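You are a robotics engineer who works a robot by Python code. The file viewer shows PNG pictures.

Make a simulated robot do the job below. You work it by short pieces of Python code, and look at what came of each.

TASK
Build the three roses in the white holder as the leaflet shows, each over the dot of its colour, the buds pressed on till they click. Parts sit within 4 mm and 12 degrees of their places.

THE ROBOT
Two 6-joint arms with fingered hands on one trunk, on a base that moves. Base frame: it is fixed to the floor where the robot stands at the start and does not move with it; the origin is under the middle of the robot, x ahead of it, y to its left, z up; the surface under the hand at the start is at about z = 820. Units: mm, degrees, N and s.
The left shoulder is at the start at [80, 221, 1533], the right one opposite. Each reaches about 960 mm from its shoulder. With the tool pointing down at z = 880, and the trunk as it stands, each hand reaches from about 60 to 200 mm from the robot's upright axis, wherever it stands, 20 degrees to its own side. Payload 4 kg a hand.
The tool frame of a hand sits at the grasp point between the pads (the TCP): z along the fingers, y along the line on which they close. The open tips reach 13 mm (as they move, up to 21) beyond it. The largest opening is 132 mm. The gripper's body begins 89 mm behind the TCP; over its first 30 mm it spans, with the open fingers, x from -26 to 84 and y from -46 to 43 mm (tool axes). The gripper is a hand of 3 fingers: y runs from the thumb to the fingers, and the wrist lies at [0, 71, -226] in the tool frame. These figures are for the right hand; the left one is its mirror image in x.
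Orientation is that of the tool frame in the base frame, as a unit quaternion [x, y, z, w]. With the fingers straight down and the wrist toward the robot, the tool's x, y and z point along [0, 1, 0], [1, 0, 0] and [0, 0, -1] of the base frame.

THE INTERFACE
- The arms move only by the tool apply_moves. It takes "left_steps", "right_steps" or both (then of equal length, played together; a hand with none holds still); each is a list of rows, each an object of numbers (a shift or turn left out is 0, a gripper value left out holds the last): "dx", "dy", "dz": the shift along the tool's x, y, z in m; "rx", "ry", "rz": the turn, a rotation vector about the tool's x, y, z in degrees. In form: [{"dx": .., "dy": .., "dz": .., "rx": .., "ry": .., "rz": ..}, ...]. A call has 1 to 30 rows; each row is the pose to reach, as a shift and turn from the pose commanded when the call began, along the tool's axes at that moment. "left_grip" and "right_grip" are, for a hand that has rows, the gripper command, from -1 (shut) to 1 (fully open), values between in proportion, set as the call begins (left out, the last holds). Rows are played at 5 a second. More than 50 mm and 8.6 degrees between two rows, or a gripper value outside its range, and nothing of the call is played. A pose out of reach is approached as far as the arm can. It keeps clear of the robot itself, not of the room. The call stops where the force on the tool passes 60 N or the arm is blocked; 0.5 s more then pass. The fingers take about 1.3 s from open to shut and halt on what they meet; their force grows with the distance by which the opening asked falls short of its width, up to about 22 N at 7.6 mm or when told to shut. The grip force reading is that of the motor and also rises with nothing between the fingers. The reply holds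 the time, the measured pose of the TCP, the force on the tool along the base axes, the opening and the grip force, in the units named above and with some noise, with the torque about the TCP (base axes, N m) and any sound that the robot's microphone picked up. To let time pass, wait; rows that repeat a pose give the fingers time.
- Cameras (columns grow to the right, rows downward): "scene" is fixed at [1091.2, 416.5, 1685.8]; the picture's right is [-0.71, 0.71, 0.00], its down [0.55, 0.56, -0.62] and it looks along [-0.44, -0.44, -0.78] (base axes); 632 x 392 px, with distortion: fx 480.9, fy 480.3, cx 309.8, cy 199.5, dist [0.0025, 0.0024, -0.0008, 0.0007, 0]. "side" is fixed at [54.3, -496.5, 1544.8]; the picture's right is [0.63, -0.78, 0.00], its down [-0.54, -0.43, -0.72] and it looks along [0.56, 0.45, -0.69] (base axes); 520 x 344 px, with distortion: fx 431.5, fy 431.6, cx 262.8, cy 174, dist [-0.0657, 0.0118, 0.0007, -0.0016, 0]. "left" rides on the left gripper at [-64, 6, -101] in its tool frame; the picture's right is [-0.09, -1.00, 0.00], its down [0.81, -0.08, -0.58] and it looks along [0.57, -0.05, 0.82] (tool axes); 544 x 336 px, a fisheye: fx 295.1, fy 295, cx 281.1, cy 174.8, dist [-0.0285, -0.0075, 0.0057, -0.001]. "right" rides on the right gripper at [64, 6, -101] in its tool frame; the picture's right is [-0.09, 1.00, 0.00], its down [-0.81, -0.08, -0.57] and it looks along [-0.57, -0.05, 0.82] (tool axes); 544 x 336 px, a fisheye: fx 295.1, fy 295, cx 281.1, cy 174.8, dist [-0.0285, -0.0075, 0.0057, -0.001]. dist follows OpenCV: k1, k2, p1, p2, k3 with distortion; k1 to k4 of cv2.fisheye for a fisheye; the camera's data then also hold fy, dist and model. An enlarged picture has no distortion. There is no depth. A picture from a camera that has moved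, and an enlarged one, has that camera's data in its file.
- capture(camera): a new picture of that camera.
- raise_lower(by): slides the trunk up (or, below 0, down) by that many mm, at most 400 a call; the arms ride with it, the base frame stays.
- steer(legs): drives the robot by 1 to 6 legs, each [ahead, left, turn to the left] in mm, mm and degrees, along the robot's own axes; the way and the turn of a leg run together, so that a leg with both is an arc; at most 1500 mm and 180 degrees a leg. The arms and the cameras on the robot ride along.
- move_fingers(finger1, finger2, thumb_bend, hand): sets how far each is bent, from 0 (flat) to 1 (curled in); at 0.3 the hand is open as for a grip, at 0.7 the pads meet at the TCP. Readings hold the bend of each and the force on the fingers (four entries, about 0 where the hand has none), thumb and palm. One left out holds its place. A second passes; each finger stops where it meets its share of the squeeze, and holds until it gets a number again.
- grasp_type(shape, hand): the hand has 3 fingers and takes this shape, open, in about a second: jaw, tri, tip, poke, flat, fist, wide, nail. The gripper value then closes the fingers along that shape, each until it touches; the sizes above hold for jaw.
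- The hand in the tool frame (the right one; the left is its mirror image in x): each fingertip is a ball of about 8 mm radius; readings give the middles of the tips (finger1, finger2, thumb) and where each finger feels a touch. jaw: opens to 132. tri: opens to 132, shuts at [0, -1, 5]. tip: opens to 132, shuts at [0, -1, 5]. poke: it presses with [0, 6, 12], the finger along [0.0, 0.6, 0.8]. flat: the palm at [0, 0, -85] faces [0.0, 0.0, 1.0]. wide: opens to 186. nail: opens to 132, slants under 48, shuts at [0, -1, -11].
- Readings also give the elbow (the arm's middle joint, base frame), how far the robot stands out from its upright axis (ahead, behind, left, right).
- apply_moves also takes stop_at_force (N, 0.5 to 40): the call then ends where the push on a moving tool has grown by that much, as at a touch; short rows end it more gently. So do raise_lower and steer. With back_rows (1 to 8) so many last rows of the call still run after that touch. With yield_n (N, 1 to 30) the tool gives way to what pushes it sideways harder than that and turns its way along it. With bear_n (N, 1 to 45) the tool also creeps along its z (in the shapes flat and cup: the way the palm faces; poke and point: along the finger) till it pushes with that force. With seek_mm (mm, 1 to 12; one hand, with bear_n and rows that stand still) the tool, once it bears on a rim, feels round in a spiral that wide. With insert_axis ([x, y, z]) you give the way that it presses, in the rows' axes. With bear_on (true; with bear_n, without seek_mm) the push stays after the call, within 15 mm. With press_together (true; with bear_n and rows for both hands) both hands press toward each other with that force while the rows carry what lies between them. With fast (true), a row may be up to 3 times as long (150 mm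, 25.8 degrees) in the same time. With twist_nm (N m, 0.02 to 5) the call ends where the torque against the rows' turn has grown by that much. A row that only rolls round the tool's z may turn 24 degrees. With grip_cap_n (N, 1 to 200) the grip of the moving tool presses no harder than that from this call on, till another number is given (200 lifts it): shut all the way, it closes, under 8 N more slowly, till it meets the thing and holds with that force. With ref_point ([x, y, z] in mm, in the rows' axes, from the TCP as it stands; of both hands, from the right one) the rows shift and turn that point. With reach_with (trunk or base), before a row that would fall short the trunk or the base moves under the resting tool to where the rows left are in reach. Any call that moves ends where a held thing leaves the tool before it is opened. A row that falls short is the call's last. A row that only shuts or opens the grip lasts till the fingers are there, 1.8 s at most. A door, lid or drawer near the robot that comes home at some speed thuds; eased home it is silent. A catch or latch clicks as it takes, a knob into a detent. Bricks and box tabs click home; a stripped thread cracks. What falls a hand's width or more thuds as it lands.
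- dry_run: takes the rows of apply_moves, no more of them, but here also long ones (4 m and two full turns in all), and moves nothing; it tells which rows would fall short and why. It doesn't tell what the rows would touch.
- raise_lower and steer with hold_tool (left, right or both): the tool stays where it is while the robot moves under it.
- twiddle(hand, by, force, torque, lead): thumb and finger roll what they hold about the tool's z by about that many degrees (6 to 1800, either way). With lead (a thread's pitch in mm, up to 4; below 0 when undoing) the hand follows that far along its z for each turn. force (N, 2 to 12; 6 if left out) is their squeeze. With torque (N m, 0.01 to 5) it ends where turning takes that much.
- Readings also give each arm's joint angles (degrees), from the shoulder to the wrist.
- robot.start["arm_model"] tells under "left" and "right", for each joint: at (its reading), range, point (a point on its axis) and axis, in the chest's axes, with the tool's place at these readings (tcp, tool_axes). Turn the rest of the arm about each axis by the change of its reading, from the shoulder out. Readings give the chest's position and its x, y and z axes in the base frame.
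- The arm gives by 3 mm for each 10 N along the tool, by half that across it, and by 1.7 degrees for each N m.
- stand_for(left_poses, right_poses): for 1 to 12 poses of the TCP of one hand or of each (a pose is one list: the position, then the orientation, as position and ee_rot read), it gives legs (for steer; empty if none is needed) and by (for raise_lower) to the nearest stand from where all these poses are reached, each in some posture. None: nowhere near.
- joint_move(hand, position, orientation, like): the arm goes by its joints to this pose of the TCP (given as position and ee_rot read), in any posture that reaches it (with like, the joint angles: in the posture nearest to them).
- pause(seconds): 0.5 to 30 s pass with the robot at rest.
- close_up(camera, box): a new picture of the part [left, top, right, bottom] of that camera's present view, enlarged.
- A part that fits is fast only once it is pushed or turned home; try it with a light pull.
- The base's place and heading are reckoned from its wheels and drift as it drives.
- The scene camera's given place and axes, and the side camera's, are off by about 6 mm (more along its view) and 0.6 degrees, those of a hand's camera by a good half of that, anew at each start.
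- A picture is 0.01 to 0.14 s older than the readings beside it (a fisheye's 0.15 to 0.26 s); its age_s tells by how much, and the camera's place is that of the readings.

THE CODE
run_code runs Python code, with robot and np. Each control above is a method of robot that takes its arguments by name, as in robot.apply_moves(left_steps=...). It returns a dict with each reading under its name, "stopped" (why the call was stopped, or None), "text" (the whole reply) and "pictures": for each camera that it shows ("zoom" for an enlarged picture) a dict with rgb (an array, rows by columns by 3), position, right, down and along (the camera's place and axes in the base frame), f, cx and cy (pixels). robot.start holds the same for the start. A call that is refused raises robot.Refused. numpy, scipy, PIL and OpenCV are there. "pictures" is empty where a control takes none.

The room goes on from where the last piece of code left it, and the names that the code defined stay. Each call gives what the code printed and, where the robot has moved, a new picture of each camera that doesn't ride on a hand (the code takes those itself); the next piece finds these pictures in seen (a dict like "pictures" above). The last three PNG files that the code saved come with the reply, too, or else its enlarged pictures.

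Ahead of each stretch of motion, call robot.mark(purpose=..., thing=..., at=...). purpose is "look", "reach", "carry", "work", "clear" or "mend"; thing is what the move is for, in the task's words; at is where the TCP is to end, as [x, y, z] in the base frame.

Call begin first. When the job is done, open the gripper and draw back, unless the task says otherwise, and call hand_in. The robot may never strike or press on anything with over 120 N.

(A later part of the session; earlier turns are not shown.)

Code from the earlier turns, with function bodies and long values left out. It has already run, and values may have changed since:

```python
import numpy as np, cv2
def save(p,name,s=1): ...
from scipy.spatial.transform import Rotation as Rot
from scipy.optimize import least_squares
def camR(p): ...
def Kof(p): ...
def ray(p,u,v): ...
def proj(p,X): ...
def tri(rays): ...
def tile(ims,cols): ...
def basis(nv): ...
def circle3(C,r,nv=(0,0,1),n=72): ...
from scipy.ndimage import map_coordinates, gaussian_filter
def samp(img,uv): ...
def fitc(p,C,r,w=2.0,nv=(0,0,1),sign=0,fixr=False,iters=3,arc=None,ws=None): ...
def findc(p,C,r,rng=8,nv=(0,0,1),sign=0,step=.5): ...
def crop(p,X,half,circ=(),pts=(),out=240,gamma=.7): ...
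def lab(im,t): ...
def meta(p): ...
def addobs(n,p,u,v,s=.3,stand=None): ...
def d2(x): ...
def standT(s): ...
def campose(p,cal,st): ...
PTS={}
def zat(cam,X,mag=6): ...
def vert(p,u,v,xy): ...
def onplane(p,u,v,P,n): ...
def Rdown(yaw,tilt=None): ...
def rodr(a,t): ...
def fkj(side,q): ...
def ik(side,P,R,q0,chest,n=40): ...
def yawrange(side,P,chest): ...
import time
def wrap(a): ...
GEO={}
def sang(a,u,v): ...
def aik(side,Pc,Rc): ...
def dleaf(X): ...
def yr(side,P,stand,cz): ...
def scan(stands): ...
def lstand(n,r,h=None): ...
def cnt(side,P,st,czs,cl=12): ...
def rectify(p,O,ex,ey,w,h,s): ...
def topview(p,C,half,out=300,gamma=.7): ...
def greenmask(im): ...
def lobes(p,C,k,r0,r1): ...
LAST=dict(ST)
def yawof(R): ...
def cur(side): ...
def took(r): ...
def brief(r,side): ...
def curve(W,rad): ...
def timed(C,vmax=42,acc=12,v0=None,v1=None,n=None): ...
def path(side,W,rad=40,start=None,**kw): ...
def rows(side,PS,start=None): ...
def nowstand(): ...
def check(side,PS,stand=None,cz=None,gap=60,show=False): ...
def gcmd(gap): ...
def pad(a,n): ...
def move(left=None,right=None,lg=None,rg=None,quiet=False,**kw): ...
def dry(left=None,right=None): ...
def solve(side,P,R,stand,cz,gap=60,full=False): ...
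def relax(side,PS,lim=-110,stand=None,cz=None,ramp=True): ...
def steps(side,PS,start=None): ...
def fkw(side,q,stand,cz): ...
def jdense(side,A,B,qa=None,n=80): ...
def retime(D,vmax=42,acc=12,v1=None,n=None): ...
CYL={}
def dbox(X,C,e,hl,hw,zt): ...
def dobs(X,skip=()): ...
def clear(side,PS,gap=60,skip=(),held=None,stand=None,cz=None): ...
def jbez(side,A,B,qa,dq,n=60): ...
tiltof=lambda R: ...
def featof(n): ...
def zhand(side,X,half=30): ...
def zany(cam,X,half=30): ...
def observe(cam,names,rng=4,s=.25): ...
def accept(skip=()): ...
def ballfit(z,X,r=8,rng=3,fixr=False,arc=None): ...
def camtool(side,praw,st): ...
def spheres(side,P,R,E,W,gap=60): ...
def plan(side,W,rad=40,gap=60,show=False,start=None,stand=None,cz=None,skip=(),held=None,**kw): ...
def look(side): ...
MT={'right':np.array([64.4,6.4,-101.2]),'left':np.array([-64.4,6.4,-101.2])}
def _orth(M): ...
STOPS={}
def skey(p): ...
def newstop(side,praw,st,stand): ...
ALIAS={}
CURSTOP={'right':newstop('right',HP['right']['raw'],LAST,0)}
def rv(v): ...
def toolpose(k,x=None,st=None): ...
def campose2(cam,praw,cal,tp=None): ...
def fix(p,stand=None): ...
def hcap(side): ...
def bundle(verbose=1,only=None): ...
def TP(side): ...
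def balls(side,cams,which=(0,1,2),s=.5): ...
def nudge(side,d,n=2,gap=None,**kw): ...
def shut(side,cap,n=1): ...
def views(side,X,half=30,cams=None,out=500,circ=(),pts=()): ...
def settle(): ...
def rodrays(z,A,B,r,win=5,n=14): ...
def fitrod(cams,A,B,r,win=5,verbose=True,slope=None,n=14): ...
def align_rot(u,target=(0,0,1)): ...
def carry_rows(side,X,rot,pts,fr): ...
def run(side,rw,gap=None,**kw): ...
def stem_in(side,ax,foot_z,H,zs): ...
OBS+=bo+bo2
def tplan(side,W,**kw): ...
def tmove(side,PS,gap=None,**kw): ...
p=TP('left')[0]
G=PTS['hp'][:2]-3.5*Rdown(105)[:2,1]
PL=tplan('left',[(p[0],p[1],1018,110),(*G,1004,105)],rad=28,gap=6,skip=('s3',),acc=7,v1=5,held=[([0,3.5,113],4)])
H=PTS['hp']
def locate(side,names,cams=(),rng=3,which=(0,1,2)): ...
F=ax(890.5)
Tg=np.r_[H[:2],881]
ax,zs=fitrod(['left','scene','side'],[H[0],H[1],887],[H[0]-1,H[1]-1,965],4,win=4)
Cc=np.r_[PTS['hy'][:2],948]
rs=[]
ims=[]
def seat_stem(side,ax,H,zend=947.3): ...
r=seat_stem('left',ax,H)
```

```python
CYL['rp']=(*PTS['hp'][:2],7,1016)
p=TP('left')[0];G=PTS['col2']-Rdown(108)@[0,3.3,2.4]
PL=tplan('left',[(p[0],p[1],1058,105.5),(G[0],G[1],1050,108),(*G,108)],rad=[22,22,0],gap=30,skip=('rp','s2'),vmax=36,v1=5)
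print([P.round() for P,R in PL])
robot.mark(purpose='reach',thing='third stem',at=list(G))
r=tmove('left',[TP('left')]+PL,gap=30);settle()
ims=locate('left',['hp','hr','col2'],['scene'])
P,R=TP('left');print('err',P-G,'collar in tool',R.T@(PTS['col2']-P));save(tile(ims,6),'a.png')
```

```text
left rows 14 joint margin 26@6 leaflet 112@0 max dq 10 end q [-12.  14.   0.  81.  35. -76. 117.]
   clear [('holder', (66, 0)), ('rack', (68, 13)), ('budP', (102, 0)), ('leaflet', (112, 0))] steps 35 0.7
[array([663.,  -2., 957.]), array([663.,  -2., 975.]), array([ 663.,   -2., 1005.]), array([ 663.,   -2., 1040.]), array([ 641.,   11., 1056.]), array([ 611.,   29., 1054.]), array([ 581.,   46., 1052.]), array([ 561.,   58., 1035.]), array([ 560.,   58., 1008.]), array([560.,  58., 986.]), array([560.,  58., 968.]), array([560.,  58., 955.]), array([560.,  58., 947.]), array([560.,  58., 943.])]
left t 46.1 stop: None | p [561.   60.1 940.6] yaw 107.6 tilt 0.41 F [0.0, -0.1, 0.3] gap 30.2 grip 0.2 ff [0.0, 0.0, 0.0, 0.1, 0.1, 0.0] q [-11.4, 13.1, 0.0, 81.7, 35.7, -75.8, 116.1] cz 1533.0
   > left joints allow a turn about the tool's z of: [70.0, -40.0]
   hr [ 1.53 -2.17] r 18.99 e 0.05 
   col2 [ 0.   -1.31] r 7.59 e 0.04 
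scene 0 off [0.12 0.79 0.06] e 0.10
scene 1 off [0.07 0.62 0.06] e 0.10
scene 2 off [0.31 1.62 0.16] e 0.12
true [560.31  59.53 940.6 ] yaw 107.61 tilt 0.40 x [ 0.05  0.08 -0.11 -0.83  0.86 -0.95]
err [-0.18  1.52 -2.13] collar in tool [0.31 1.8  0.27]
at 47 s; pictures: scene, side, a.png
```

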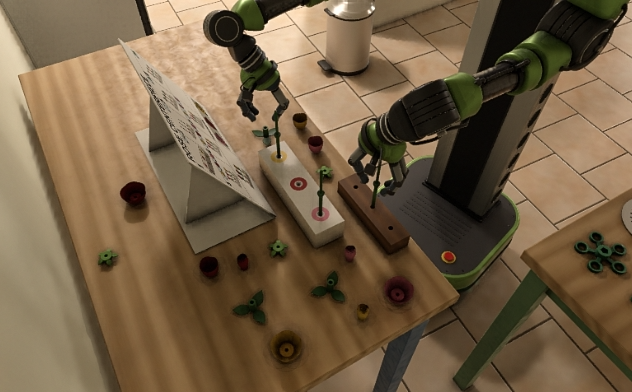

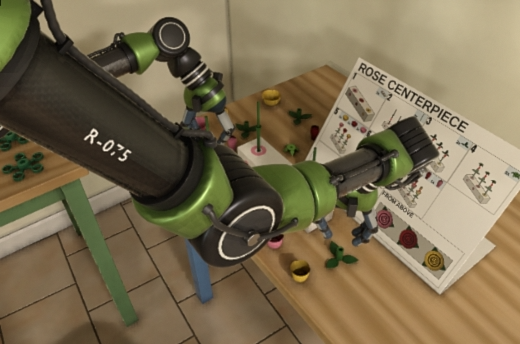

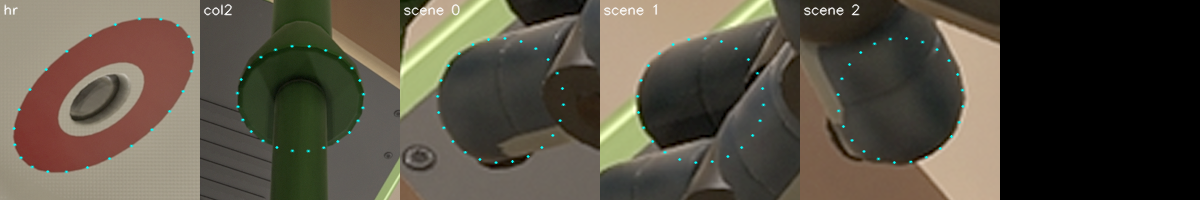

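```python
CMD={s:TP(s) for s in('left','right')}
def upd(side,rw,r):
    if r['stopped']: CMD[side]=None;return
    if CMD[side] is None: return
    w=rw[-1];P,R=CMD[side];CMD[side]=(P+R@np.array([w.get(k,0) for k in('dx','dy','dz')])*1000,R@rv([w.get(k,0) for k in('rx','ry','rz')]))
def run(side,rw,gap=None,**kw):
    a={side+'_steps':rw}
    if gap is not None: a[side+'_grip']=gcmd(gap)
    r=took(robot.apply_moves(**a,**kw));upd(side,rw,r);brief(r,side);return r
def cmderr(side):
    if CMD[side] is None: CMD[side]=TP(side)
    P,R=TP(side);print('true-cmd',P-CMD[side][0],np.degrees(Rot.from_matrix(R@CMD[side][1].T).as_rotvec()))
def grab(side,G,cap):
    P,R=TP(side);rw=rows(side,[(np.array(G,float),R)]*2,start=(P,R));r=run(side,rw,0,grip_cap_n=cap);print(r[side+'_fingertips']);return r
r=grab('left',G,6)
assert 3.5<r['left_finger_gap']<9
p=G.copy();H=PTS['hr'];G=H[:2]-3.5*Rdown(110)[:2,1]
PL=plan('left',[(p[0],p[1],1018,108),(*G,1000,110)],start=(p,TP('left')[1]),rad=28,gap=6,skip=('s2',),acc=7,v1=4,held=[([0,3.5,113],4)])
robot.mark(purpose='carry',thing='third stem',at=[*G,949])
r=run('left',rows('left',PL,start=(p,TP('left')[1])));settle();CYL.pop('s2')
ims=locate('left',['hy','hr','calA','leafA']);cmderr('left')
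ax,zs=fitrod(['left','scene'],[H[0],H[1],890],[H[0],H[1],975],4,win=8)
print('foot-hole',ax(884)-H)
for c in('left','scene'):
    z=zany(c,ax(884),20);ims.append(crop(z,ax(884),16,out=300,circ=[(ax(885),4),(H,6)]))
save(tile(ims,6),'a.png')
```

```text
left t 47.6 stop: None | p [560.5  58.3 942.1] yaw 107.7 tilt 0.26 F [-0.1, -0.1, -0.5] gap 10.4 grip 0.1 ff [0.1, 0.0, 0.0, 0.0, 0.1, 0.0] q [-11.6, 13.2, 0.0, 82.0, 35.6, -76.0, 116.4] cz 1533.0
   > left joints allow a turn about the tool's z of: [70.0, -40.0]
[[-12.4, 12.2, 4.9], [11.8, 12.7, 4.1], [-0.3, -14.8, 3.9]]
Traceback (most recent call last):
  File "code54", line 17, in <module>
    assert 3.5<r['left_finger_gap']<9
           ^^^^^^^^^^^^^^^^^^^^^^^^^^
AssertionError
at 48 s; pictures: scene, side
```

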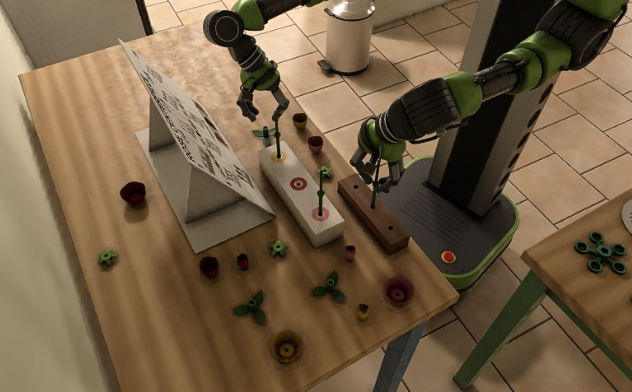

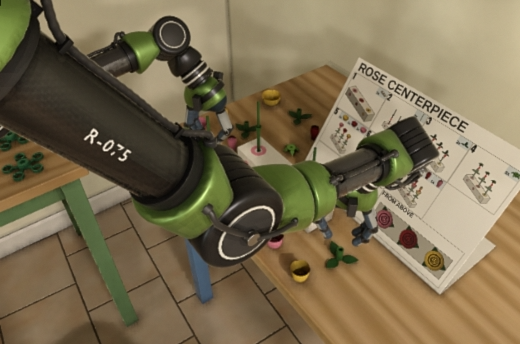

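```python
settle();r=LAST;brief(r,'left')
assert 3.5<r['left_finger_gap']<9 and r['left_gripper_force']>3
p=G.copy();H=PTS['hr'];G=H[:2]-3.5*Rdown(110)[:2,1]
PL=plan('left',[(p[0],p[1],1018,108),(*G,1000,110)],start=CMD['left'],rad=28,gap=6,skip=('s2',),acc=7,v1=4,held=[([0,3.5,113],4)])
robot.mark(purpose='carry',thing='third stem',at=[*G,949])
r=run('left',rows('left',PL,start=CMD['left']));settle();CYL.pop('s2')
ims=locate('left',['hy','hr','calA','leafA']);cmderr('left')
ax,zs=fitrod(['left','scene'],[H[0],H[1],890],[H[0],H[1],975],4,win=8)
print('foot-hole',ax(884)-H)
for c in('left','scene'):
    z=zany(c,ax(884),20);ims.append(crop(z,ax(884),16,out=300,circ=[(ax(885),4),(H,6)]))
save(tile(ims,6),'a.png')
```

```text
left t 48.2 stop: None | p [560.5  58.3 942. ] yaw 107.7 tilt 0.26 F [-0.1, 0.3, 0.2] gap 6.8 grip 6.0 ff [2.1, 2.6, 0.0, 0.0, 4.9, 0.0] q [-11.6, 13.2, 0.0, 82.0, 35.6, -76.0, 116.4] cz 1532.9
   > left_mean force: [-0.03, 0.26, 0.28]
   > left_touch: [[-5.9, 6.6, 5.4], [6.8, 6.6, 4.6], [0.6, -5.5, 3.2]]
   > right_mean force: [-0.3, 0.02, -0.47]
left rows 13 joint margin 31@3 leaflet 130@12 max dq 5 end q [-25.  35.   0.  58.  30. -66. 129.]
   clear [('rack', (-4, 0)), ('holder', (6, 11)), ('rp', (32, 7)), ('ry', (48, 12))] steps 31 0.4
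left t 51.5 stop: None | p [ 637.4  -94.5 1001.4] yaw 110.4 tilt 0.32 F [-0.2, 0.7, 0.0] gap 6.5 grip 6.2 ff [2.6, 2.9, 0.0, 0.0, 5.1, 0.0] q [-25.1, 33.5, 0.0, 60.5, 29.7, -65.8, 129.8] cz 1532.3
   > left_touch: [[-7.4, 6.5, 5.2], [6.2, 5.5, 5.3], [0.1, -5.0, 4.1]]
   > left joints allow a turn about the tool's z of: [60.0, -30.0]
   hy [-0.6  -1.35] r 19.08 e 0.03 
   hr [-0.41 -0.33] r 19.06 e 0.02 
   calA [-2.91  0.21] r 3.57 e 0.13 REJECTED
   leafA [0.73 0.09] r 3.01 e 0.17 REJECTED
true [ 637.    -94.34 1000.68] yaw 110.33 tilt 0.31 x [ 0.07 -0.02 -0.02  0.11  0.28 -0.99]
true-cmd [-0.31 -1.55  0.68] [-0.14 -0.27  0.33]
rod at z=890 [638.3  -92.05] lean deg [-1.16 -0.56] {'left': (4, 0.0, 0.03, 3.88), 'scene': (12, -0.01, 0.09, 3.74)}
foot-hole [ 2.31 -2.49  8.02]
at 52 s; pictures: scene, side, a.png
```

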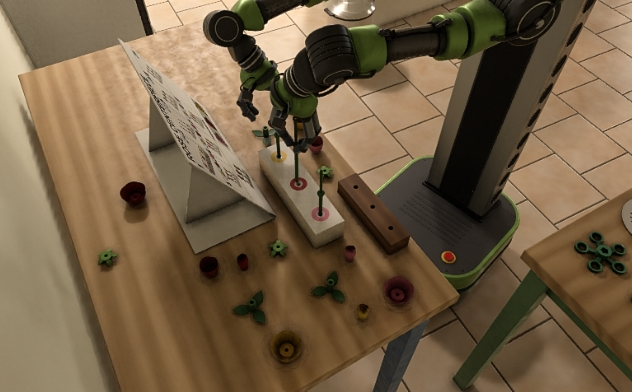

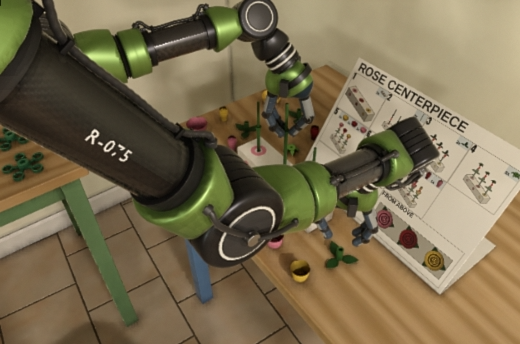

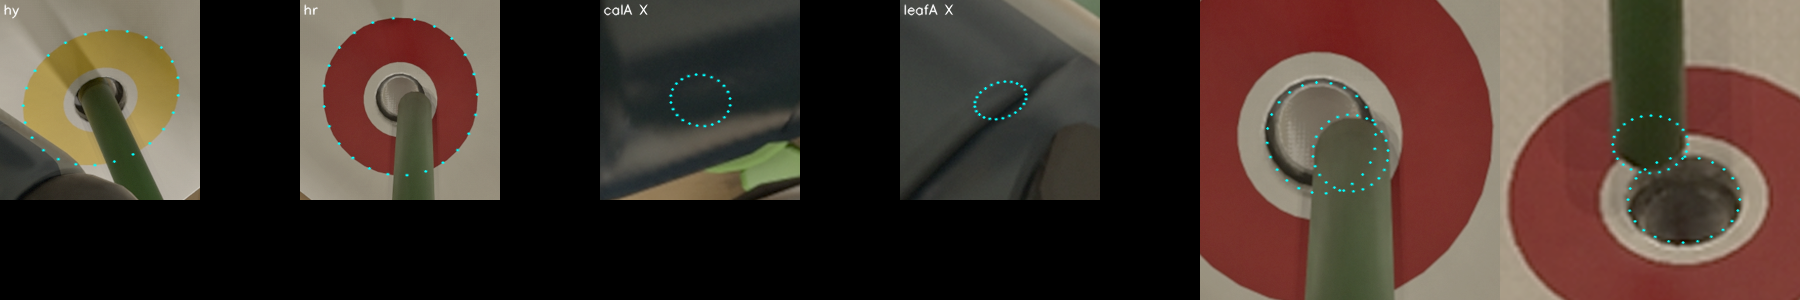

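```python
def seat_stem(side,ax,H,zend=946.8):
    P,R=TP(side);top=ax(P[2]-2);foot=ax(P[2]-116);e0=H-foot;e1=H-top;drop=P[2]-2-zend;h=foot[2]-H[2]
    pts=[P+[e0[0]*a,e0[1]*a,-(h-4)*b] for a,b in((.55,.3),(1,.65),(1,1))]
    for d in np.r_[h-2,h,h+2.5,h+5.5,h+9,np.arange(h+13,drop-5,5),drop-4,drop-2,drop]:
        f=np.clip((d-h-7)/(drop-h-12),0,1);e=e0*(1-f)+e1*f;pts.append(P+[e[0],e[1],-d])
    return run(side,carry_rows(side,P,np.zeros(3),pts,[0]*len(pts)),stop_at_force=2)
r=seat_stem('left',ax,H);hcap('left')
save(tile(views('left',np.r_[H[:2],915],60,cams=['scene'],out=480),1),'a.png')
```

```text
left t 55.9 stop: None | p [637.5 -90.2 950.1] yaw 110.4 tilt 0.26 F [0.0, 0.5, -0.3] gap 7.2 grip 6.7 ff [2.7, 3.6, 0.0, 0.0, 5.5, 0.0] q [-24.6, 34.7, 0.0, 49.9, 32.5, -58.0, 123.9] cz 1532.3
   > left_touch: [[-6.4, 6.0, 5.0], [6.9, 6.1, 4.1], [-0.1, -5.1, 3.1]]
   > left joints allow a turn about the tool's z of: [30.0, -30.0]
at 56 s; pictures: scene, side, a.png
```

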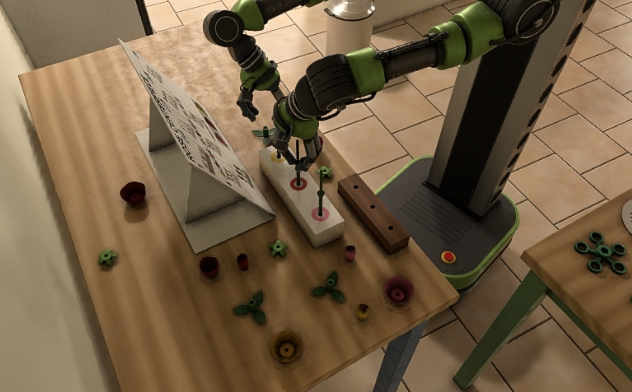

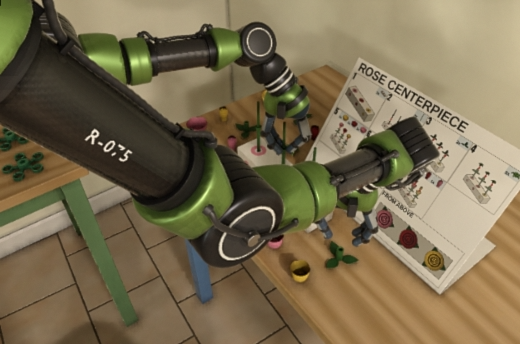

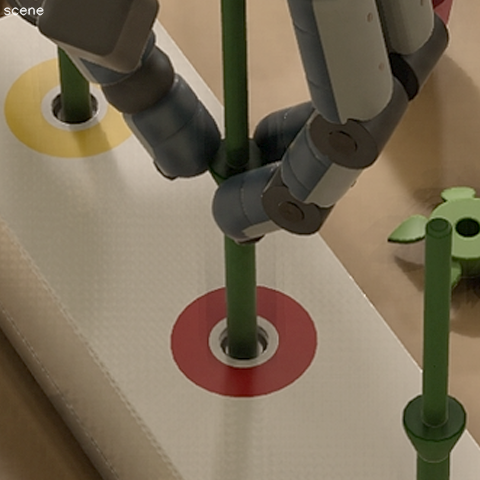

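```python
CYL['rr']=(*PTS['hr'][:2],7,1016)
def score(side,P,yaw,st,cz,gap=45):
    s=solve(side,P,Rdown(yaw),st,cz+3,gap,full=True)
    if s is None: return -99
    q,E,W,C,r=s;g=GEO[side];mg=np.minimum(q-g['lo'],g['hi']-q)
    Q=Rot.from_euler('z',st[2],degrees=True).as_matrix();S=np.array([st[0],st[1],cz])+Q@(g['S']+[4,0,0])
    return min(3*mg[[0,1,3,4,5,6]].min(),(dleaf(C)-r).min(),2*(q[3]-24),np.linalg.norm((W-S)[:2])-60)
TASK={'leafB':('left',(752,119,850),range(50,101,10)),'leafC':('left',(888,43,850),range(55,101,10)),'calB':('left',(762,-22,835),(81.7,153.7)),'outY':('left',(898,148,852),range(60,161,15)),
'inR':('left',(893,-82,856),range(30,161,15)),'budR':('left',(840,-42,858),range(30,161,15)),'calA':('right',(539,-101,835),(-53.6,-125.6,18.4)),'calC':('right',(1029,-259,835),(-67.2,-139.2)),
'outR':('right',(897,-359,852),range(-100,31,12)),'inP':('right',(497,-171,856),range(-90,31,15)),'inY':('right',(463,-258,856),range(-90,31,15)),
'Lhy':('left',(611,-181,1062),range(70,131,15)),'Lhp':('left',(661,2,1062),range(70,131,15)),'Rhy':('right',(611,-181,1062),range(-110,-40,12)),'Rhr':('right',(636,-89,1062),range(-110,-40,12)),'Rhp':('right',(661,2,1062),range(-110,-40,12))}
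def evals(st,cz):
    return {k:max((round(score(s,P,y,st,cz)),y) for y in Y) for k,(s,P,Y) in TASK.items()}
rng=np.random.default_rng(0);res=[];t0=time.time()
while time.time()-t0<45:
    if len(res)<150: v=np.array([rng.uniform(330,470),rng.uniform(-200,-40),rng.uniform(-10,25),rng.uniform(1520,1584)])
    else: v=res[rng.integers(6)][1]+rng.normal(0,1,4)*[12,18,3,10];v[3]=min(v[3],1584);v[1]=min(v[1],-60)
    e=evals(tuple(v[:3]),v[3]);vals=np.array([x[0] for x in e.values()]);res.append((-np.log(np.exp(-vals/4).sum())*4,v,e));res.sort(key=lambda x:-x[0])
print(len(res))
for s,v,e in res[:3]: print(round(s,1),v,e)
print(evals((365,-105,10),1580))
```

```text
217
21.6 [ 392.45 -152.27   10.09 1584.  ] {'leafB': (93, 100), 'leafC': (56, 95), 'calB': (38, 153.7), 'outY': (75, 150), 'inR': (48, 90), 'budR': (41, 150), 'calA': (115, -53.6), 'calC': (27, -139.2), 'outR': (23, -28), 'inP': (112, -15), 'inY': (63, 30), 'Lhy': (70, 70), 'Lhp': (47, 100), 'Rhy': (38, -50), 'Rhr': (62, -62), 'Rhp': (94, -74)}
21.5 [ 384.6  -152.93   10.85 1584.  ] {'leafB': (94, 100), 'leafC': (48, 95), 'calB': (41, 153.7), 'outY': (70, 150), 'inR': (45, 105), 'budR': (41, 150), 'calA': (115, -53.6), 'calC': (25, -139.2), 'outR': (24, -28), 'inP': (109, -15), 'inY': (60, 30), 'Lhy': (69, 70), 'Lhp': (51, 100), 'Rhy': (36, -50), 'Rhr': (63, -62), 'Rhp': (95, -74)}
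21.3 [ 381.37 -200.51   14.09 1584.  ] {'leafB': (85, 100), 'leafC': (31, 95), 'calB': (42, 153.7), 'outY': (53, 150), 'inR': (45, 105), 'budR': (41, 150), 'calA': (115, -53.6), 'calC': (27, -139.2), 'outR': (23, -16), 'inP': (125, -30), 'inY': (82, 15), 'Lhy': (61, 85), 'Lhp': (51, 115), 'Rhy': (46, -50), 'Rhr': (74, -62), 'Rhp': (98, -74)}
{'leafB': (107, 100), 'leafC': (40, 95), 'calB': (10, 81.7), 'outY': (68, 150), 'inR': (38, 120), 'budR': (41, 135), 'calA': (115, -53.6), 'calC': (5, -139.2), 'outR': (31, -28), 'inP': (85, -15), 'inY': (37, 30), 'Lhy': (84, 85), 'Lhp': (57, 100), 'Rhy': (30, -62), 'Rhr': (53, -62), 'Rhp': (82, -74)}
at 56 s; pictures: none, as the robot has not moved
```

```python
def run2(left,right,lg=None,rg=None,**kw):
    n=max(len(left),len(right));left,right=pad(left,n),pad(right,n);a=dict(left_steps=left,right_steps=right)
    if lg is not None: a['left_grip']=gcmd(lg)
    if rg is not None: a['right_grip']=gcmd(rg)
    r=took(robot.apply_moves(**a,**kw));upd('left',left,r);upd('right',right,r);brief(r,'left');brief(r,'right');return r
def dryr(**a): print('dry:',robot.dry_run(**a)['text'].split('\n')[0])
ZERO=[dict(dz=0.)]
p,R=CMD['left']
PL=plan('left',[(p[0],p[1],1058,110),(530,50,1040,105),(410,210,905,69)],start=CMD['left'],rad=[22,90,0],gap=30,skip=('rr',),vmax=38)
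hcap('right');GR=PTS['leafA']-Rdown(-58)@[0,3.2,1.3]
PR=tplan('right',[(*GR[:2],875,-58),(*GR,-58)],gap=30,skip=('leafA',),vmax=10,v1=3,acc=4)
rl=ZERO*2+rows('left',PL,start=CMD['left']);rr=ZERO*2+rows('right',PR,start=TP('right'));CMD['right']=TP('right')
dryr(left_steps=rl)
robot.mark(purpose='reach',thing='first leaves (right hand), while the left hand clears the third stem',at=list(GR))
run2(rl,rr,lg=30,rg=26);settle()
ims=locate('right',['leafA','calA'],['side']);cmderr('right')
P,R=TP('right');print('err',P-GR,'top in tool',R.T@(PTS['leafA']-P));save(tile(ims,6),'a.png')
```

```text
left rows 18 joint margin 4@17 leaflet 104@0 max dq 9 end q [   9.   -3.    0.   96.   37. -111.   68.]
   clear [('rp', (32, 0)), ('ry', (40, 0)), ('holder', (65, 0)), ('rack', (103, 0))] steps 37 5.5
right rows 7 joint margin 5@0 leaflet 71@6 max dq 3 end q [  14.   29.    0.   43.   27. -102.   42.]
   clear [('inY', (40, 6)), ('holder', (47, 6)), ('ry', (53, 6)), ('inP', (60, 6))] steps 9 0.0
dry: every row is in reach
left t 61.3 stop: None | p [409.4 208.2 905.1] yaw 69.5 tilt 0.47 F [-0.6, 0.7, -0.3] gap 29.0 grip 0.0 ff [0.0, 0.0, 0.1, 0.0, 0.0, 0.0] q [9.0, -4.1, 0.0, 96.2, 36.7, -109.8, 67.6] cz 1533.2
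   > left joints allow a turn about the tool's z of: [10.0, -100.0]
   > right joints allow a turn about the tool's z of: [120.0, -220.0]
right t 61.3 stop: None | p [ 550.5 -292.3  852.4] yaw -58.0 tilt 0.26 F [0.2, -0.2, -0.2] gap 24.3 grip 0.1 ff [0.0, 0.0, 0.0, 0.0, 0.0, 0.0] q [14.6, 28.0, 0.0, 44.1, 27.0, -102.1, 41.9] cz 1533.2
   > left joints allow a turn about the tool's z of: [10.0, -100.0]
   > right joints allow a turn about the tool's z of: [120.0, -220.0]
   leafA [-0.04 -0.32] r 4.00 e 0.07 
side 0 off [ 0.5  -0.05 -0.38] e 0.09
side 1 off [ 0.76 -0.31 -0.51] e 0.07
side 2 off [ 0.84  0.   -0.63] e 0.14
true [ 551.51 -292.51  852.07] yaw -57.95 tilt 0.19 x [ 0.    0.   -0.    0.33  0.42  0.46]
true-cmd [0.42 1.   0.16] [0.17 0.09 0.05]
err [0.42 1.   0.16] top in tool [-0.89  3.83  1.45]
at 62 s; pictures: scene, side, a.png
```

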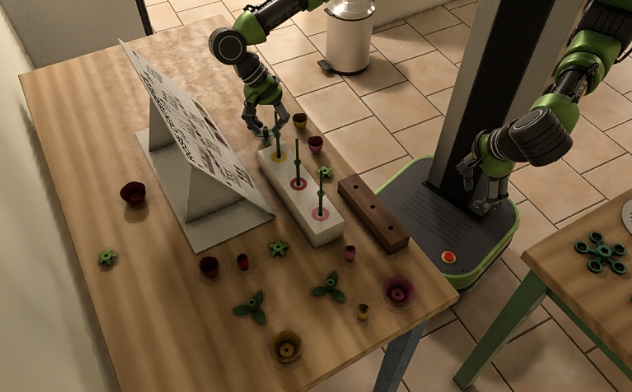

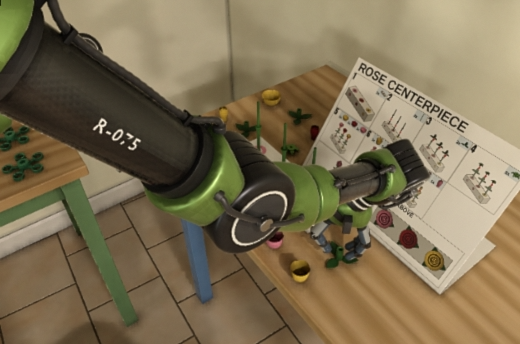

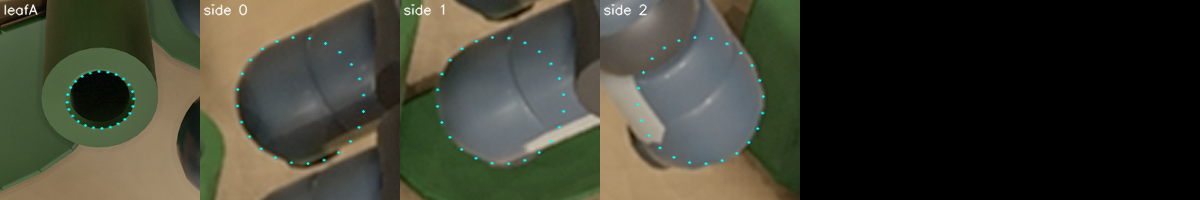

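```python
def tipray(cam,X,rng=7,show=None):
    z=zany(cam,X,rng+8)
    if z is None: return None
    v=X-z['position'];an=np.degrees(np.arctan2(v[1],v[0]));el=np.arctan2(-v[2],np.hypot(*v[:2]))
    img=gaussian_filter(z['rgb'].astype(float),(.8,.8,0));t=np.radians(an+np.linspace(-100,100,21));D=np.stack([np.cos(t),np.sin(t),0*t],1)
    g=np.arange(-rng,rng+.01,.35);U,V=np.meshgrid(g,g);C=X+np.stack([U.ravel(),V.ravel(),0*U.ravel()],1)
    def gr(P): s=samp(img,proj(z,P.reshape(-1,3)));return np.clip(((s[:,1]+3)/(np.maximum(s[:,0],s[:,2])+3)-1.02)/.2,0,1).reshape(P.shape[:-1])
    sc_=gr(C[:,None]+D*2.3).mean(1)-gr(C[:,None]+D*3.9).mean(1);C=C[sc_.argmax()]
    C,r,e=fitc(z,C,3.,ws=[.9,.6],fixr=True,arc=(an-100,an+100))
    if show is not None: show.append(lab(crop(z,C,9,circ=[(C,3)],out=200),'%s %.2f'%(cam,sc_.max())))
    return (ray(z,*proj(z,C)),C,sc_.max(),e)
ims=[];hcap('left')
for n in('hy','hr','hp'):
    X=np.r_[PTS[n][:2],1013];o=[tipray(c,X,show=ims) for c in('scene','side','left')];o=[x for x in o if x and x[2]>.6]
    print(n,[(x[1]-PTS[n],round(x[3],2)) for x in o],tri([x[0] for x in o]) if len(o)>1 else '')
save(tile(ims,6),'a.png')
GR=PTS['leafA']-Rdown(-58)@[0,3.4,-1.5]
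r=grab('right',GR,6);settle();brief(LAST,'right')
```

```text
hy [(array([ -0.92,   0.12, 137.03]), 0.08), (array([ -0.15,   0.95, 137.03]), 0.11)] (array([ 610.36, -180.47, 1013.49]), [0.07, 0.07])
hr [(array([ -0.29,  -1.04, 137.02]), 0.11), (array([  0.37,  -0.28, 137.02]), 0.19)] (array([ 636.07,  -90.16, 1013.43]), [0.08, 0.08])
hp [(array([  0.28,   0.79, 137.04]), 0.18)] 
right t 62.7 stop: None | p [ 549.  -292.7  848.2] yaw -58.0 tilt 0.26 F [0.6, 0.4, 0.3] gap 2.1 grip 1.4 ff [0.8, 0.9, 0.1, 0.0, 1.6, 0.1] q [14.7, 28.1, 0.0, 43.3, 26.8, -101.5, 41.5] cz 1533.2
   > right_touch: [[5.9, 5.9, 5.5], [-5.6, 4.4, 5.7], [0.5, -5.7, 5.2]]
   > right joints allow a turn about the tool's z of: [120.0, -220.0]
[[12.4, 9.7, 5.7], [-12.6, 8.5, 6.4], [0.6, -12.7, 4.8]]
right t 63.2 stop: None | p [ 548.9 -292.6  848.2] yaw -58.0 tilt 0.26 F [-0.5, -0.1, -0.6] gap 2.0 grip 4.1 ff [3.2, 2.1, 0.0, 0.0, 4.4, 0.0] q [14.7, 28.1, 0.0, 43.3, 26.8, -101.5, 41.5] cz 1533.2
   > left_mean force: [-0.18, -0.27, -0.25]
   > right_mean force: [0.17, -0.25, 0.56]
   > right_touch: [[6.8, 6.2, 4.9], [-5.0, 5.8, 4.7], [0.8, -4.5, 4.5]]
at 63 s; pictures: scene, side, a.png
```

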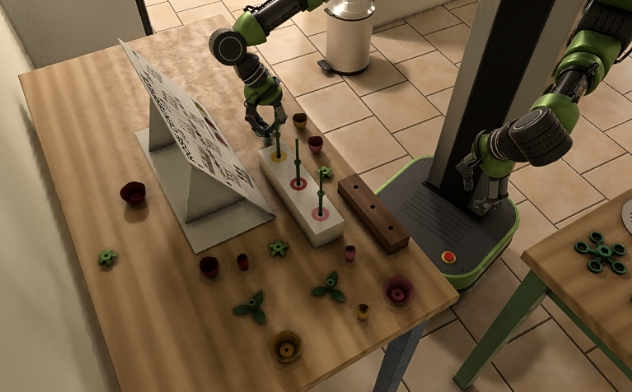

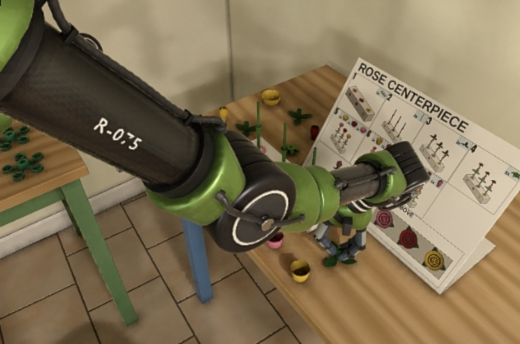

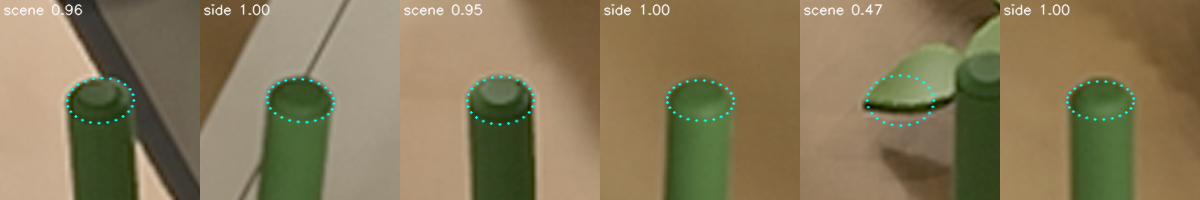

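```python
ZTIP=1013.4
TIP={'y':np.array([610.36,-180.47,ZTIP]),'r':np.array([636.07,-90.16,ZTIP]),'p':np.r_[PTS['hp'][:2]+[0,.4],ZTIP]}
for n in('leafA','leafA_'): CYL.pop(n)
def leafballs(): return [([0,3,25],8)]+[([34*np.cos(a),34*np.sin(a),22],9) for a in np.arange(12)*np.pi/6]
p=CMD['right'][0];yw=-58-39.5;G=TIP['y'][:2]-Rdown(yw)[:2,1]*2
PR=plan('right',[(p[0],p[1],885,-60),(p[0]+3,p[1]+8,990,-95),(p[0]+12,p[1]+25,1068,-100),(*G,1054,yw)],start=CMD['right'],rad=[20,50,40,0],gap=6,held=leafballs(),acc=8,v1=4,show=True)
rr=rows('right',PR,start=CMD['right']);dryr(right_steps=rr)
```

```text
[ 551. -294.  855.] -58 [  15.   28.    0.   44.   27. -102.   42.] 13 78
[ 551. -294.  868.] -59 [  15.   27.    0.   49.   28. -105.   45.] 10 85
[ 551. -294.  888.] -62 [  15.   25.    0.   56.   29. -108.   49.] 7 95
[ 551. -293.  905.] -67 [  15.   23.    0.   61.   32. -109.   55.] 6 104
[ 552. -291.  924.] -73 [  16.   21.    0.   67.   35. -109.   63.] 6 115
[ 552. -290.  946.] -80 [  16.   20.    0.   74.   38. -109.   72.] 6 126
[ 553. -288.  968.] -88 [  16.   18.    0.   79.   40. -108.   81.] 7 136
[ 555. -284.  998.] -94 [  16.   17.    0.   85.   41. -107.   90.] 8 149
[ 558. -278. 1030.] -98 [  15.   18.    0.   90.   42. -109.   96.] 6 163
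[ 565. -266. 1055.] -99 [  13.   19.    0.   93.   43. -109.  101.] 6 173
[ 576. -245. 1063.] -99 [  11.   20.    0.   92.   43. -108.  104.] 7 172
[ 586. -225. 1061.] -99 [   8.   21.    0.   91.   42. -106.  105.] 9 166
[ 594. -210. 1059.] -98 [   6.   22.    0.   89.   42. -105.  105.] 10 161
[ 601. -197. 1057.] -98 [   5.   23.    0.   87.   41. -104.  105.] 11 157
[ 606. -188. 1055.] -98 [   4.   23.    0.   86.   41. -103.  106.] 12 154
[ 609. -181. 1054.] -98 [   3.   24.    0.   85.   41. -102.  106.] 13 152
[ 611. -178. 1054.] -98 [   3.   24.    0.   85.   41. -102.  106.] 13 151
right rows 17 joint margin 6@9 leaflet 78@0 max dq 9 end q [   3.   24.    0.   85.   41. -102.  106.]
   clear [('ry', (5, 15)), ('inY', (32, 0)), ('holder', (40, 3)), ('rr', (46, 16))] steps 33 7.3
dry: every row is in reach
at 63 s; pictures: scene, side
```

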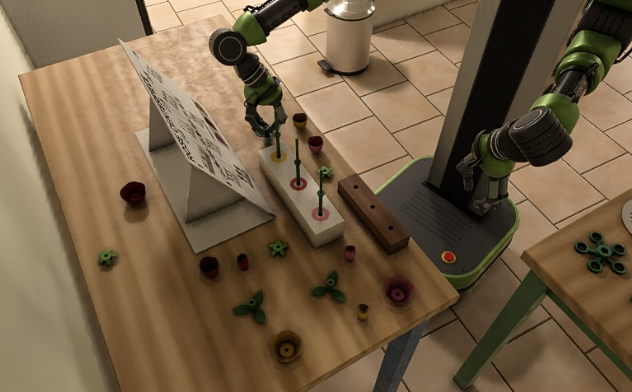

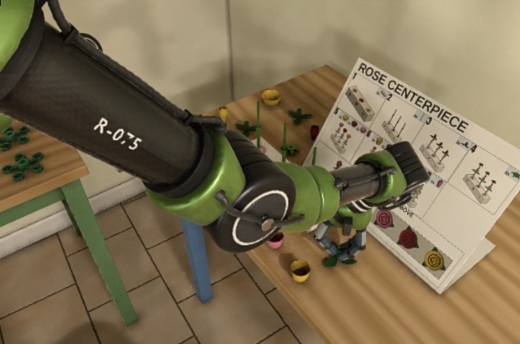

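```python
robot.mark(purpose='carry',thing='first leaves',at=[*G,977])
r=run('right',rr);settle()
ims=locate('right',['hy','hr','calA']);cmderr('right')
P,R=TP('right');X=P+R@[0,2,25]
save(tile(views('right',X,38,cams=['right','scene','side'],out=460,pts=[TIP['y']]),3),'a.png')
```

```text
right t 66.9 stop: None | p [ 609.3 -176.7 1054.8] yaw -97.5 tilt 0.11 F [-0.7, 0.5, 0.1] gap 3.0 grip 4.3 ff [3.9, 2.2, 0.0, 0.1, 4.3, 0.0] q [3.0, 23.2, 0.0, 86.2, 40.9, -101.9, 105.9] cz 1532.8
   > right_touch: [[6.5, 5.7, 4.8], [-5.0, 5.5, 5.1], [1.5, -3.5, 4.0]]
   > right joints allow a turn about the tool's z of: [70.0, -20.0]
   hy [-0.01  1.51] r 18.93 e 0.02 
   hr [-0.01  1.73] r 18.90 e 0.02 
   calA [-0.14  1.68] r 3.53 e 0.04 
true [ 609.28 -177.66 1054.16] yaw -97.44 tilt 0.16 x [-0.11  0.   -0.01 -0.03 -1.12 -0.27]
true-cmd [-1.34  0.82  0.16] [-0.15 -0.03  0.06]
at 67 s; pictures: scene, side, a.png
```

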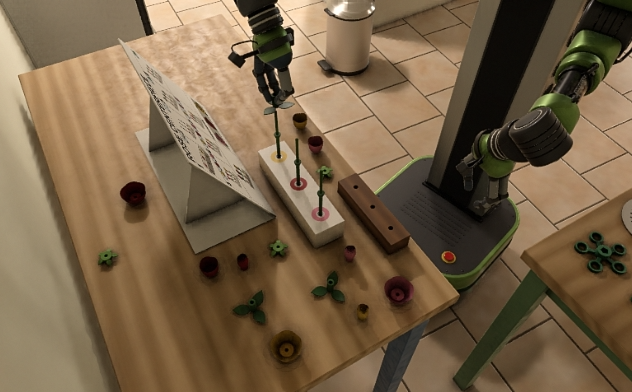

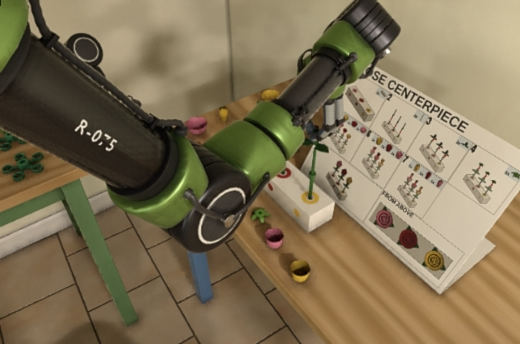

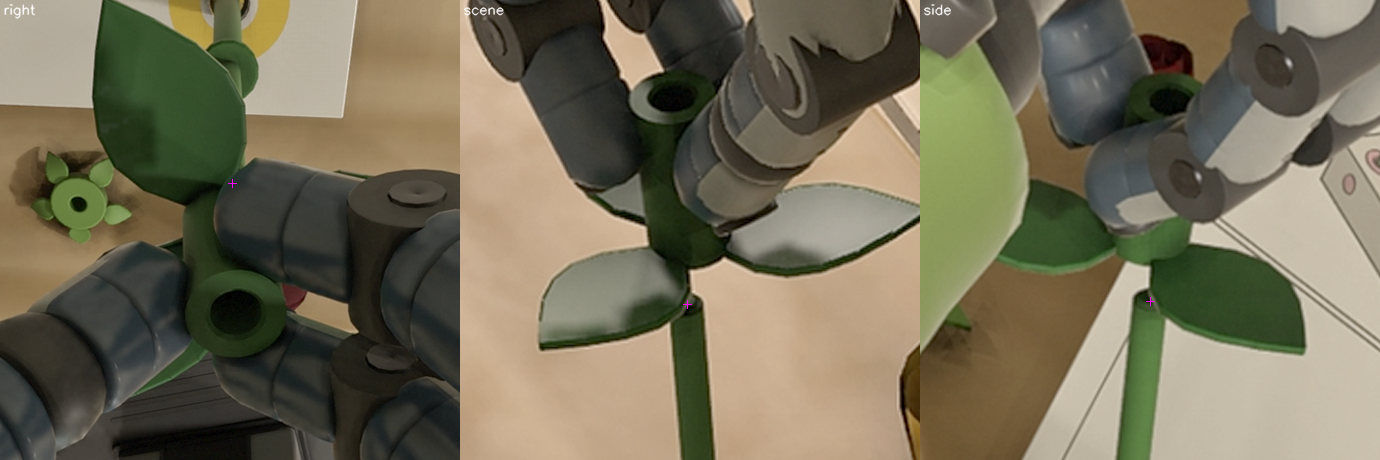

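```python
def handballs(side):
    P,R=TP(side);L=np.array(LAST[side+'_fingertips']);o=[]
    for i,t in enumerate(L):
        sg=1 if i<2 else -1;h=abs(t[1]);k=(h-25)/49
        ch=[(t,8.3),([t[0],37+k*33,-15],10),([t[0],47+k*17,-47],12.5),([t[0],27,-92],12)] if i<2 else [(t,8.3),([0,-37-k*34,-13],10),([0,-54-k*17,-47],14),([0,-30,-95],13)]
        for (a,ra),(b,rb) in zip(ch[:-1],ch[1:]):
            for f in np.linspace(0,1,7): o.append(np.r_[P+R@(np.array(a)*(1-f)+np.array(b)*f),ra*(1-f)+rb*f])
    sx=1 if side=='right' else -1
    o+=[np.r_[P+R@[0,0,-120],38]];return np.array(o)
def hidden(X,o,B,mg=.8):
    d=o-X;L=np.linalg.norm(d,axis=1,keepdims=True);d=d/L;v=B[None,:,:3]-X[:,None];t=np.clip((v*d[:,None]).sum(2),0,L);return ((np.linalg.norm(v-t[...,None]*d[:,None],axis=2)<B[None,:,3]+mg)&(t>0)).any(1)
def ppose(q): u=np.r_[np.tan(np.radians(q[3:5])),1.];return q[:3],u/np.linalg.norm(u)
def contour(q,prims,o):
    O,u=ppose(q);v=o-O;a=v-u*(v@u);a/=np.linalg.norm(a);b=np.cross(u,a);X=[];N=[]
    for p in prims:
        if p[0]=='c':
            _,h,r,(t0,t1),n=p;t=np.radians(np.linspace(t0,t1,n,endpoint=False)+(t1-t0)/n/2);D=np.outer(np.cos(t),a)+np.outer(np.sin(t),b);X.append(O+u*h+r*D);N.append(np.outer(-np.sin(t),a)+np.outer(np.cos(t),b))
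        else:
            _,h0,r0,h1,r1,n=p;sl=(r1-r0)/(h1-h0);f=np.linspace(0,1,n);h=h0+(h1-h0)*f;r=r0+(r1-r0)*f;c=np.clip((r+sl*(v@u-h))/(v@a),-.98,.98)
            for sg in(1,-1): D=np.outer(c,a)+sg*np.outer(np.sqrt(1-c*c),b);X.append(O+np.outer(h,u)+r[:,None]*D);N.append(u+sl*D)
    X=np.vstack(X);T=np.vstack(N);E=np.cross(T,X-o);return X,E/np.linalg.norm(E,axis=1,keepdims=True)
def fitpart(q0,prims,zs,B=None,prior=(3,3,1.5,5,5),starts=None,ws=(2,1.4,.9,.6),verbose=True):
    q0=np.array(q0,float);imgs={c:gaussian_filter(np.sqrt(z['rgb'].astype(float)+3),(.8,.8,0)) for c,z in zs.items()};best=None
    PR_=lambda c:prims[c] if isinstance(prims,dict) and c in prims else (prims['*'] if isinstance(prims,dict) else prims)
    for dq in starts or [np.zeros(5)]:
        q=q0+dq
        for w in ws:
            M={};tot=0
            for c,z in zs.items():
                X,E=contour(q,PR_(c),z['position']);s=np.linspace(-w,w,25);uv=proj(z,(X[:,None]+E[:,None]*s[None,:,None]).reshape(-1,3));H_,W_=imgs[c].shape[:2]
                ok=((uv>1)&(uv<[W_-2,H_-2])).all(1).reshape(len(X),-1).all(1)
                if B is not None: ok&=~hidden(X,z['position'],B)
                G=np.linalg.norm(np.gradient(samp(imgs[c],uv).reshape(len(X),25,3),s,axis=1),axis=2);k=(G*np.exp(-.5*(s/w)**2))[:,1:-1].argmax(1)+1;i=np.arange(len(X));gm=G[i,k]
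                den=G[i,k-1]-2*gm+G[i,k+1];off=s[k]+np.clip(.5*(G[i,k-1]-G[i,k+1])/np.where(den<-1e-9,den,-1),-.5,.5)*(s[1]-s[0])
                if ok.sum()<3: continue
                wt=np.minimum(gm/np.median(gm[ok]),1)*ok*(1.6 if c in MT else 1);M[c]=(X+E*off[:,None],E,wt)
            def f(q,det=False):
                o={c:((contour(q,PR_(c),zs[c]['position'])[0]-Y)*E).sum(1) for c,(Y,E,wt) in M.items()}
                return o if det else np.concatenate([o[c]*M[c][2] for c in M]+[(q-q0)/np.array(prior)*.35])
            s_=least_squares(f,q,loss='cauchy',f_scale=max(.15,w*.2),max_nfev=15);q=s_.x
        rs=f(q,True);tot=sum((M[c][2]*np.exp(-.5*(rs[c]/.2)**2)).sum() for c in M)
        if best is None or tot>best[0]: best=(tot,q,{c:(int((M[c][2]>0).sum()),round(float(np.median(np.abs(rs[c][M[c][2]>0]))),2)) for c in M},M)
    if verbose: print('part',best[1],'score %.0f'%best[0],best[2])
    q=best[1];O,u=ppose(q);ims=[];hm=max(p[1] if p[0]=='c' else p[3] for p in PR_('*'));rm=max(p[2] if p[0]=='c' else max(p[2],p[4]) for p in PR_('*'))
    for c in best[3]:
        X,_=contour(q,PR_(c),zs[c]['position']);ims.append(lab(cropp(zs[c],O+u*hm/2,max(hm*.55+4,rm+6),X[best[3][c][2]>0],440),c))
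    return q,ims
def cropp(p,X,half,P,out=400,gamma=.65):
    im=crop(p,X,half,out=out,gamma=gamma);u,v=proj(p,X);hp=half*p['f']/((np.array(X)-p['position'])@camR(p)[:,2]);s=out/(2*hp)
    for q in (np.atleast_2d(proj(p,P))-[u,v])*s+out/2: cv2.circle(im,(int(round(q[0]*16)),int(round(q[1]*16))),14,(0,255,255),-1,cv2.LINE_AA,4)
    return im
LEAF=[('c',31,3.9,(0,360),24),('c',31,6.85,(0,360),28),('s',7,6.85,29,6.85,10),('c',0.3,6.85,(-75,75),10)]
def tiltstarts(h,ang=(0,4)):
    o=[np.zeros(5)]
    for a in np.arange(6)*np.pi/3: t=ang[1]*np.array([np.cos(a),np.sin(a)]);o.append(np.r_[-np.radians(t)*h,0,t])
    return o
zs={c:zany(c,P+R@[0,2,14],30) for c in('right','scene','side')}
top=P+R@[0,2.5,-1.6];C=findc(zs['right'],top,3.9,4,sign=1);print(R.T@(C-P))
q,ims=fitpart(np.r_[C-[0,0,31],0,0],LEAF,zs,handballs('right'),starts=tiltstarts(31));save(tile(ims,3),'a.png')
print('bottom-tip',q[:3]-TIP['y'])
```

```text
[ 0.06  3.   -1.6 ]
part [ 609.16 -179.49 1026.46    1.69   -1.81] score 112 {'right': (59, 0.11), 'scene': (69, 0.08), 'side': (33, 0.2)}
bottom-tip [-1.2   0.98 13.06]
at 67 s; pictures: a.png
```

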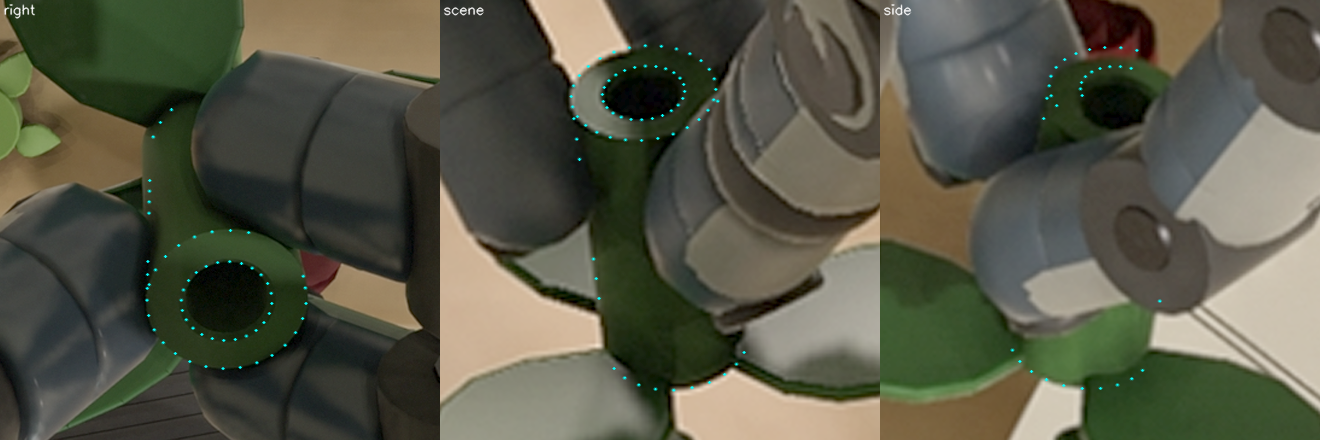

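```python
LEAF=[('c',30,3.95,(0,360),24),('c',30,6.9,(0,360),28),('s',7,6.9,28,6.9,12),('c',0.3,6.9,(-75,75),14)]
q,ims=fitpart(np.r_[q[:2],q[2]+.2,q[3:]],LEAF,zs,handballs('right')*[1,1,1,.93],starts=tiltstarts(30)+[np.array([0,0,d,0,0]) for d in(-1,-.5,.5)]);save(tile(ims,3),'a.png')
print('bottom-tip',q[:3]-TIP['y'])
ims=[];o=[tipray(c,TIP['y'],3,show=ims) for c in('scene','side')];print([(x[1],x[2]) for x in o])
axy,_=fitrod(['scene','side','right'],[*TIP['y'][:2],955],[*TIP['y'][:2],1003],3,win=3)
for c in('scene','side'): print(c,lobes(zany(c,q[:3],45),q[:3]+[0,0,7],3,26,38))
```

```text
part [ 609.06 -178.47 1027.17    1.47   -4.21] score 125 {'right': (66, 0.08), 'scene': (75, 0.1), 'side': (40, 0.29)}
bottom-tip [-1.3   2.   13.77]
[(array([ 612.68, -182.75, 1013.4 ]), np.float64(0.4716996563740187)), (array([ 610.12, -180.59, 1013.4 ]), np.float64(0.47619047619047616))]
rod at z=955 [ 609.72 -181.33] lean deg [1.48 1.55] {'scene': (14, 0.14, 0.1, 2.76), 'side': (14, 0.22, 0.13, 2.74), 'right': (14, 0.39, 0.8, 2.99)}
scene (np.float64(13.782266093334703), np.float64(0.6056183302188451))
side (np.float64(8.969122413440903), np.float64(0.32445366164311884))
at 67 s; pictures: a.png
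```

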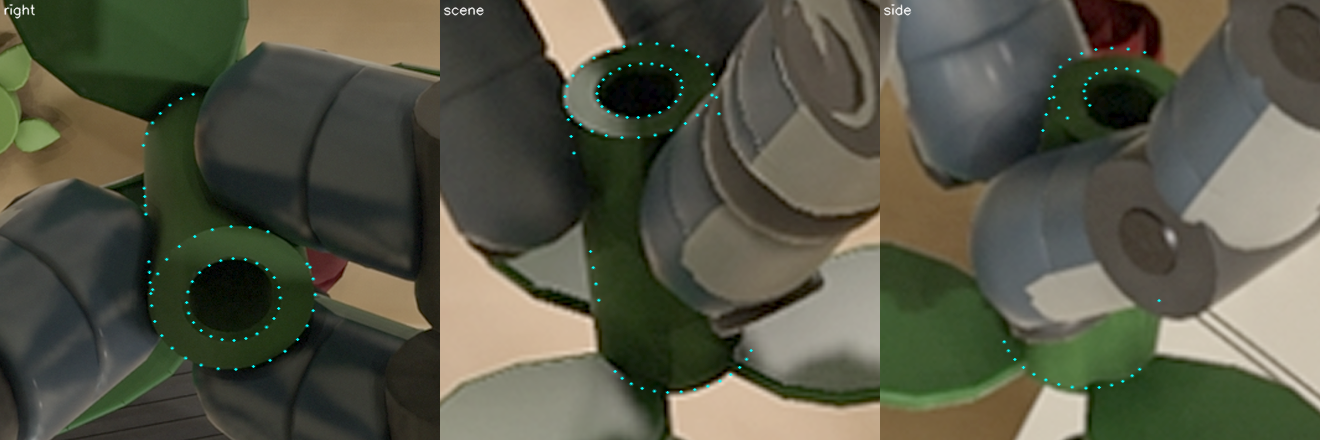

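```python
bo,im2=balls('right',['scene','side'],which=(0,1,2));save(tile(im2,6),'b.png')
for dz in(0,-.6,-1.2):
    qq,ims=fitpart(q+[0,0,dz,0,0],LEAF,{c:zs[c] for c in('scene','side')},handballs('right')*[1,1,1,.93],ws=(1,.8,.6))
save(tile(ims,3),'a.png')
```

```text
scene 0 off [ 0.22  0.96 -0.84] e 0.11
scene 1 off [-0.14  1.56 -1.68] e 0.18
scene 2 off [ 0.96  0.71 -0.09] e 0.12
side 0 off [-0.17 -0.62 -0.3 ] e 0.11
side 1 off [-0.21  0.52  0.61] e 0.11
side 2 off [ 1.11  0.03 -1.11] e 0.11
part [ 608.89 -178.8  1026.94    1.41   -4.14] score 63 {'scene': (75, 0.07), 'side': (38, 0.18)}
part [ 608.88 -178.79 1026.94    1.42   -4.12] score 63 {'scene': (75, 0.08), 'side': (38, 0.17)}
part [ 608.95 -178.75 1026.93    1.27   -4.2 ] score 60 {'scene': (75, 0.09), 'side': (37, 0.18)}
at 67 s; pictures: b.png, a.png
```

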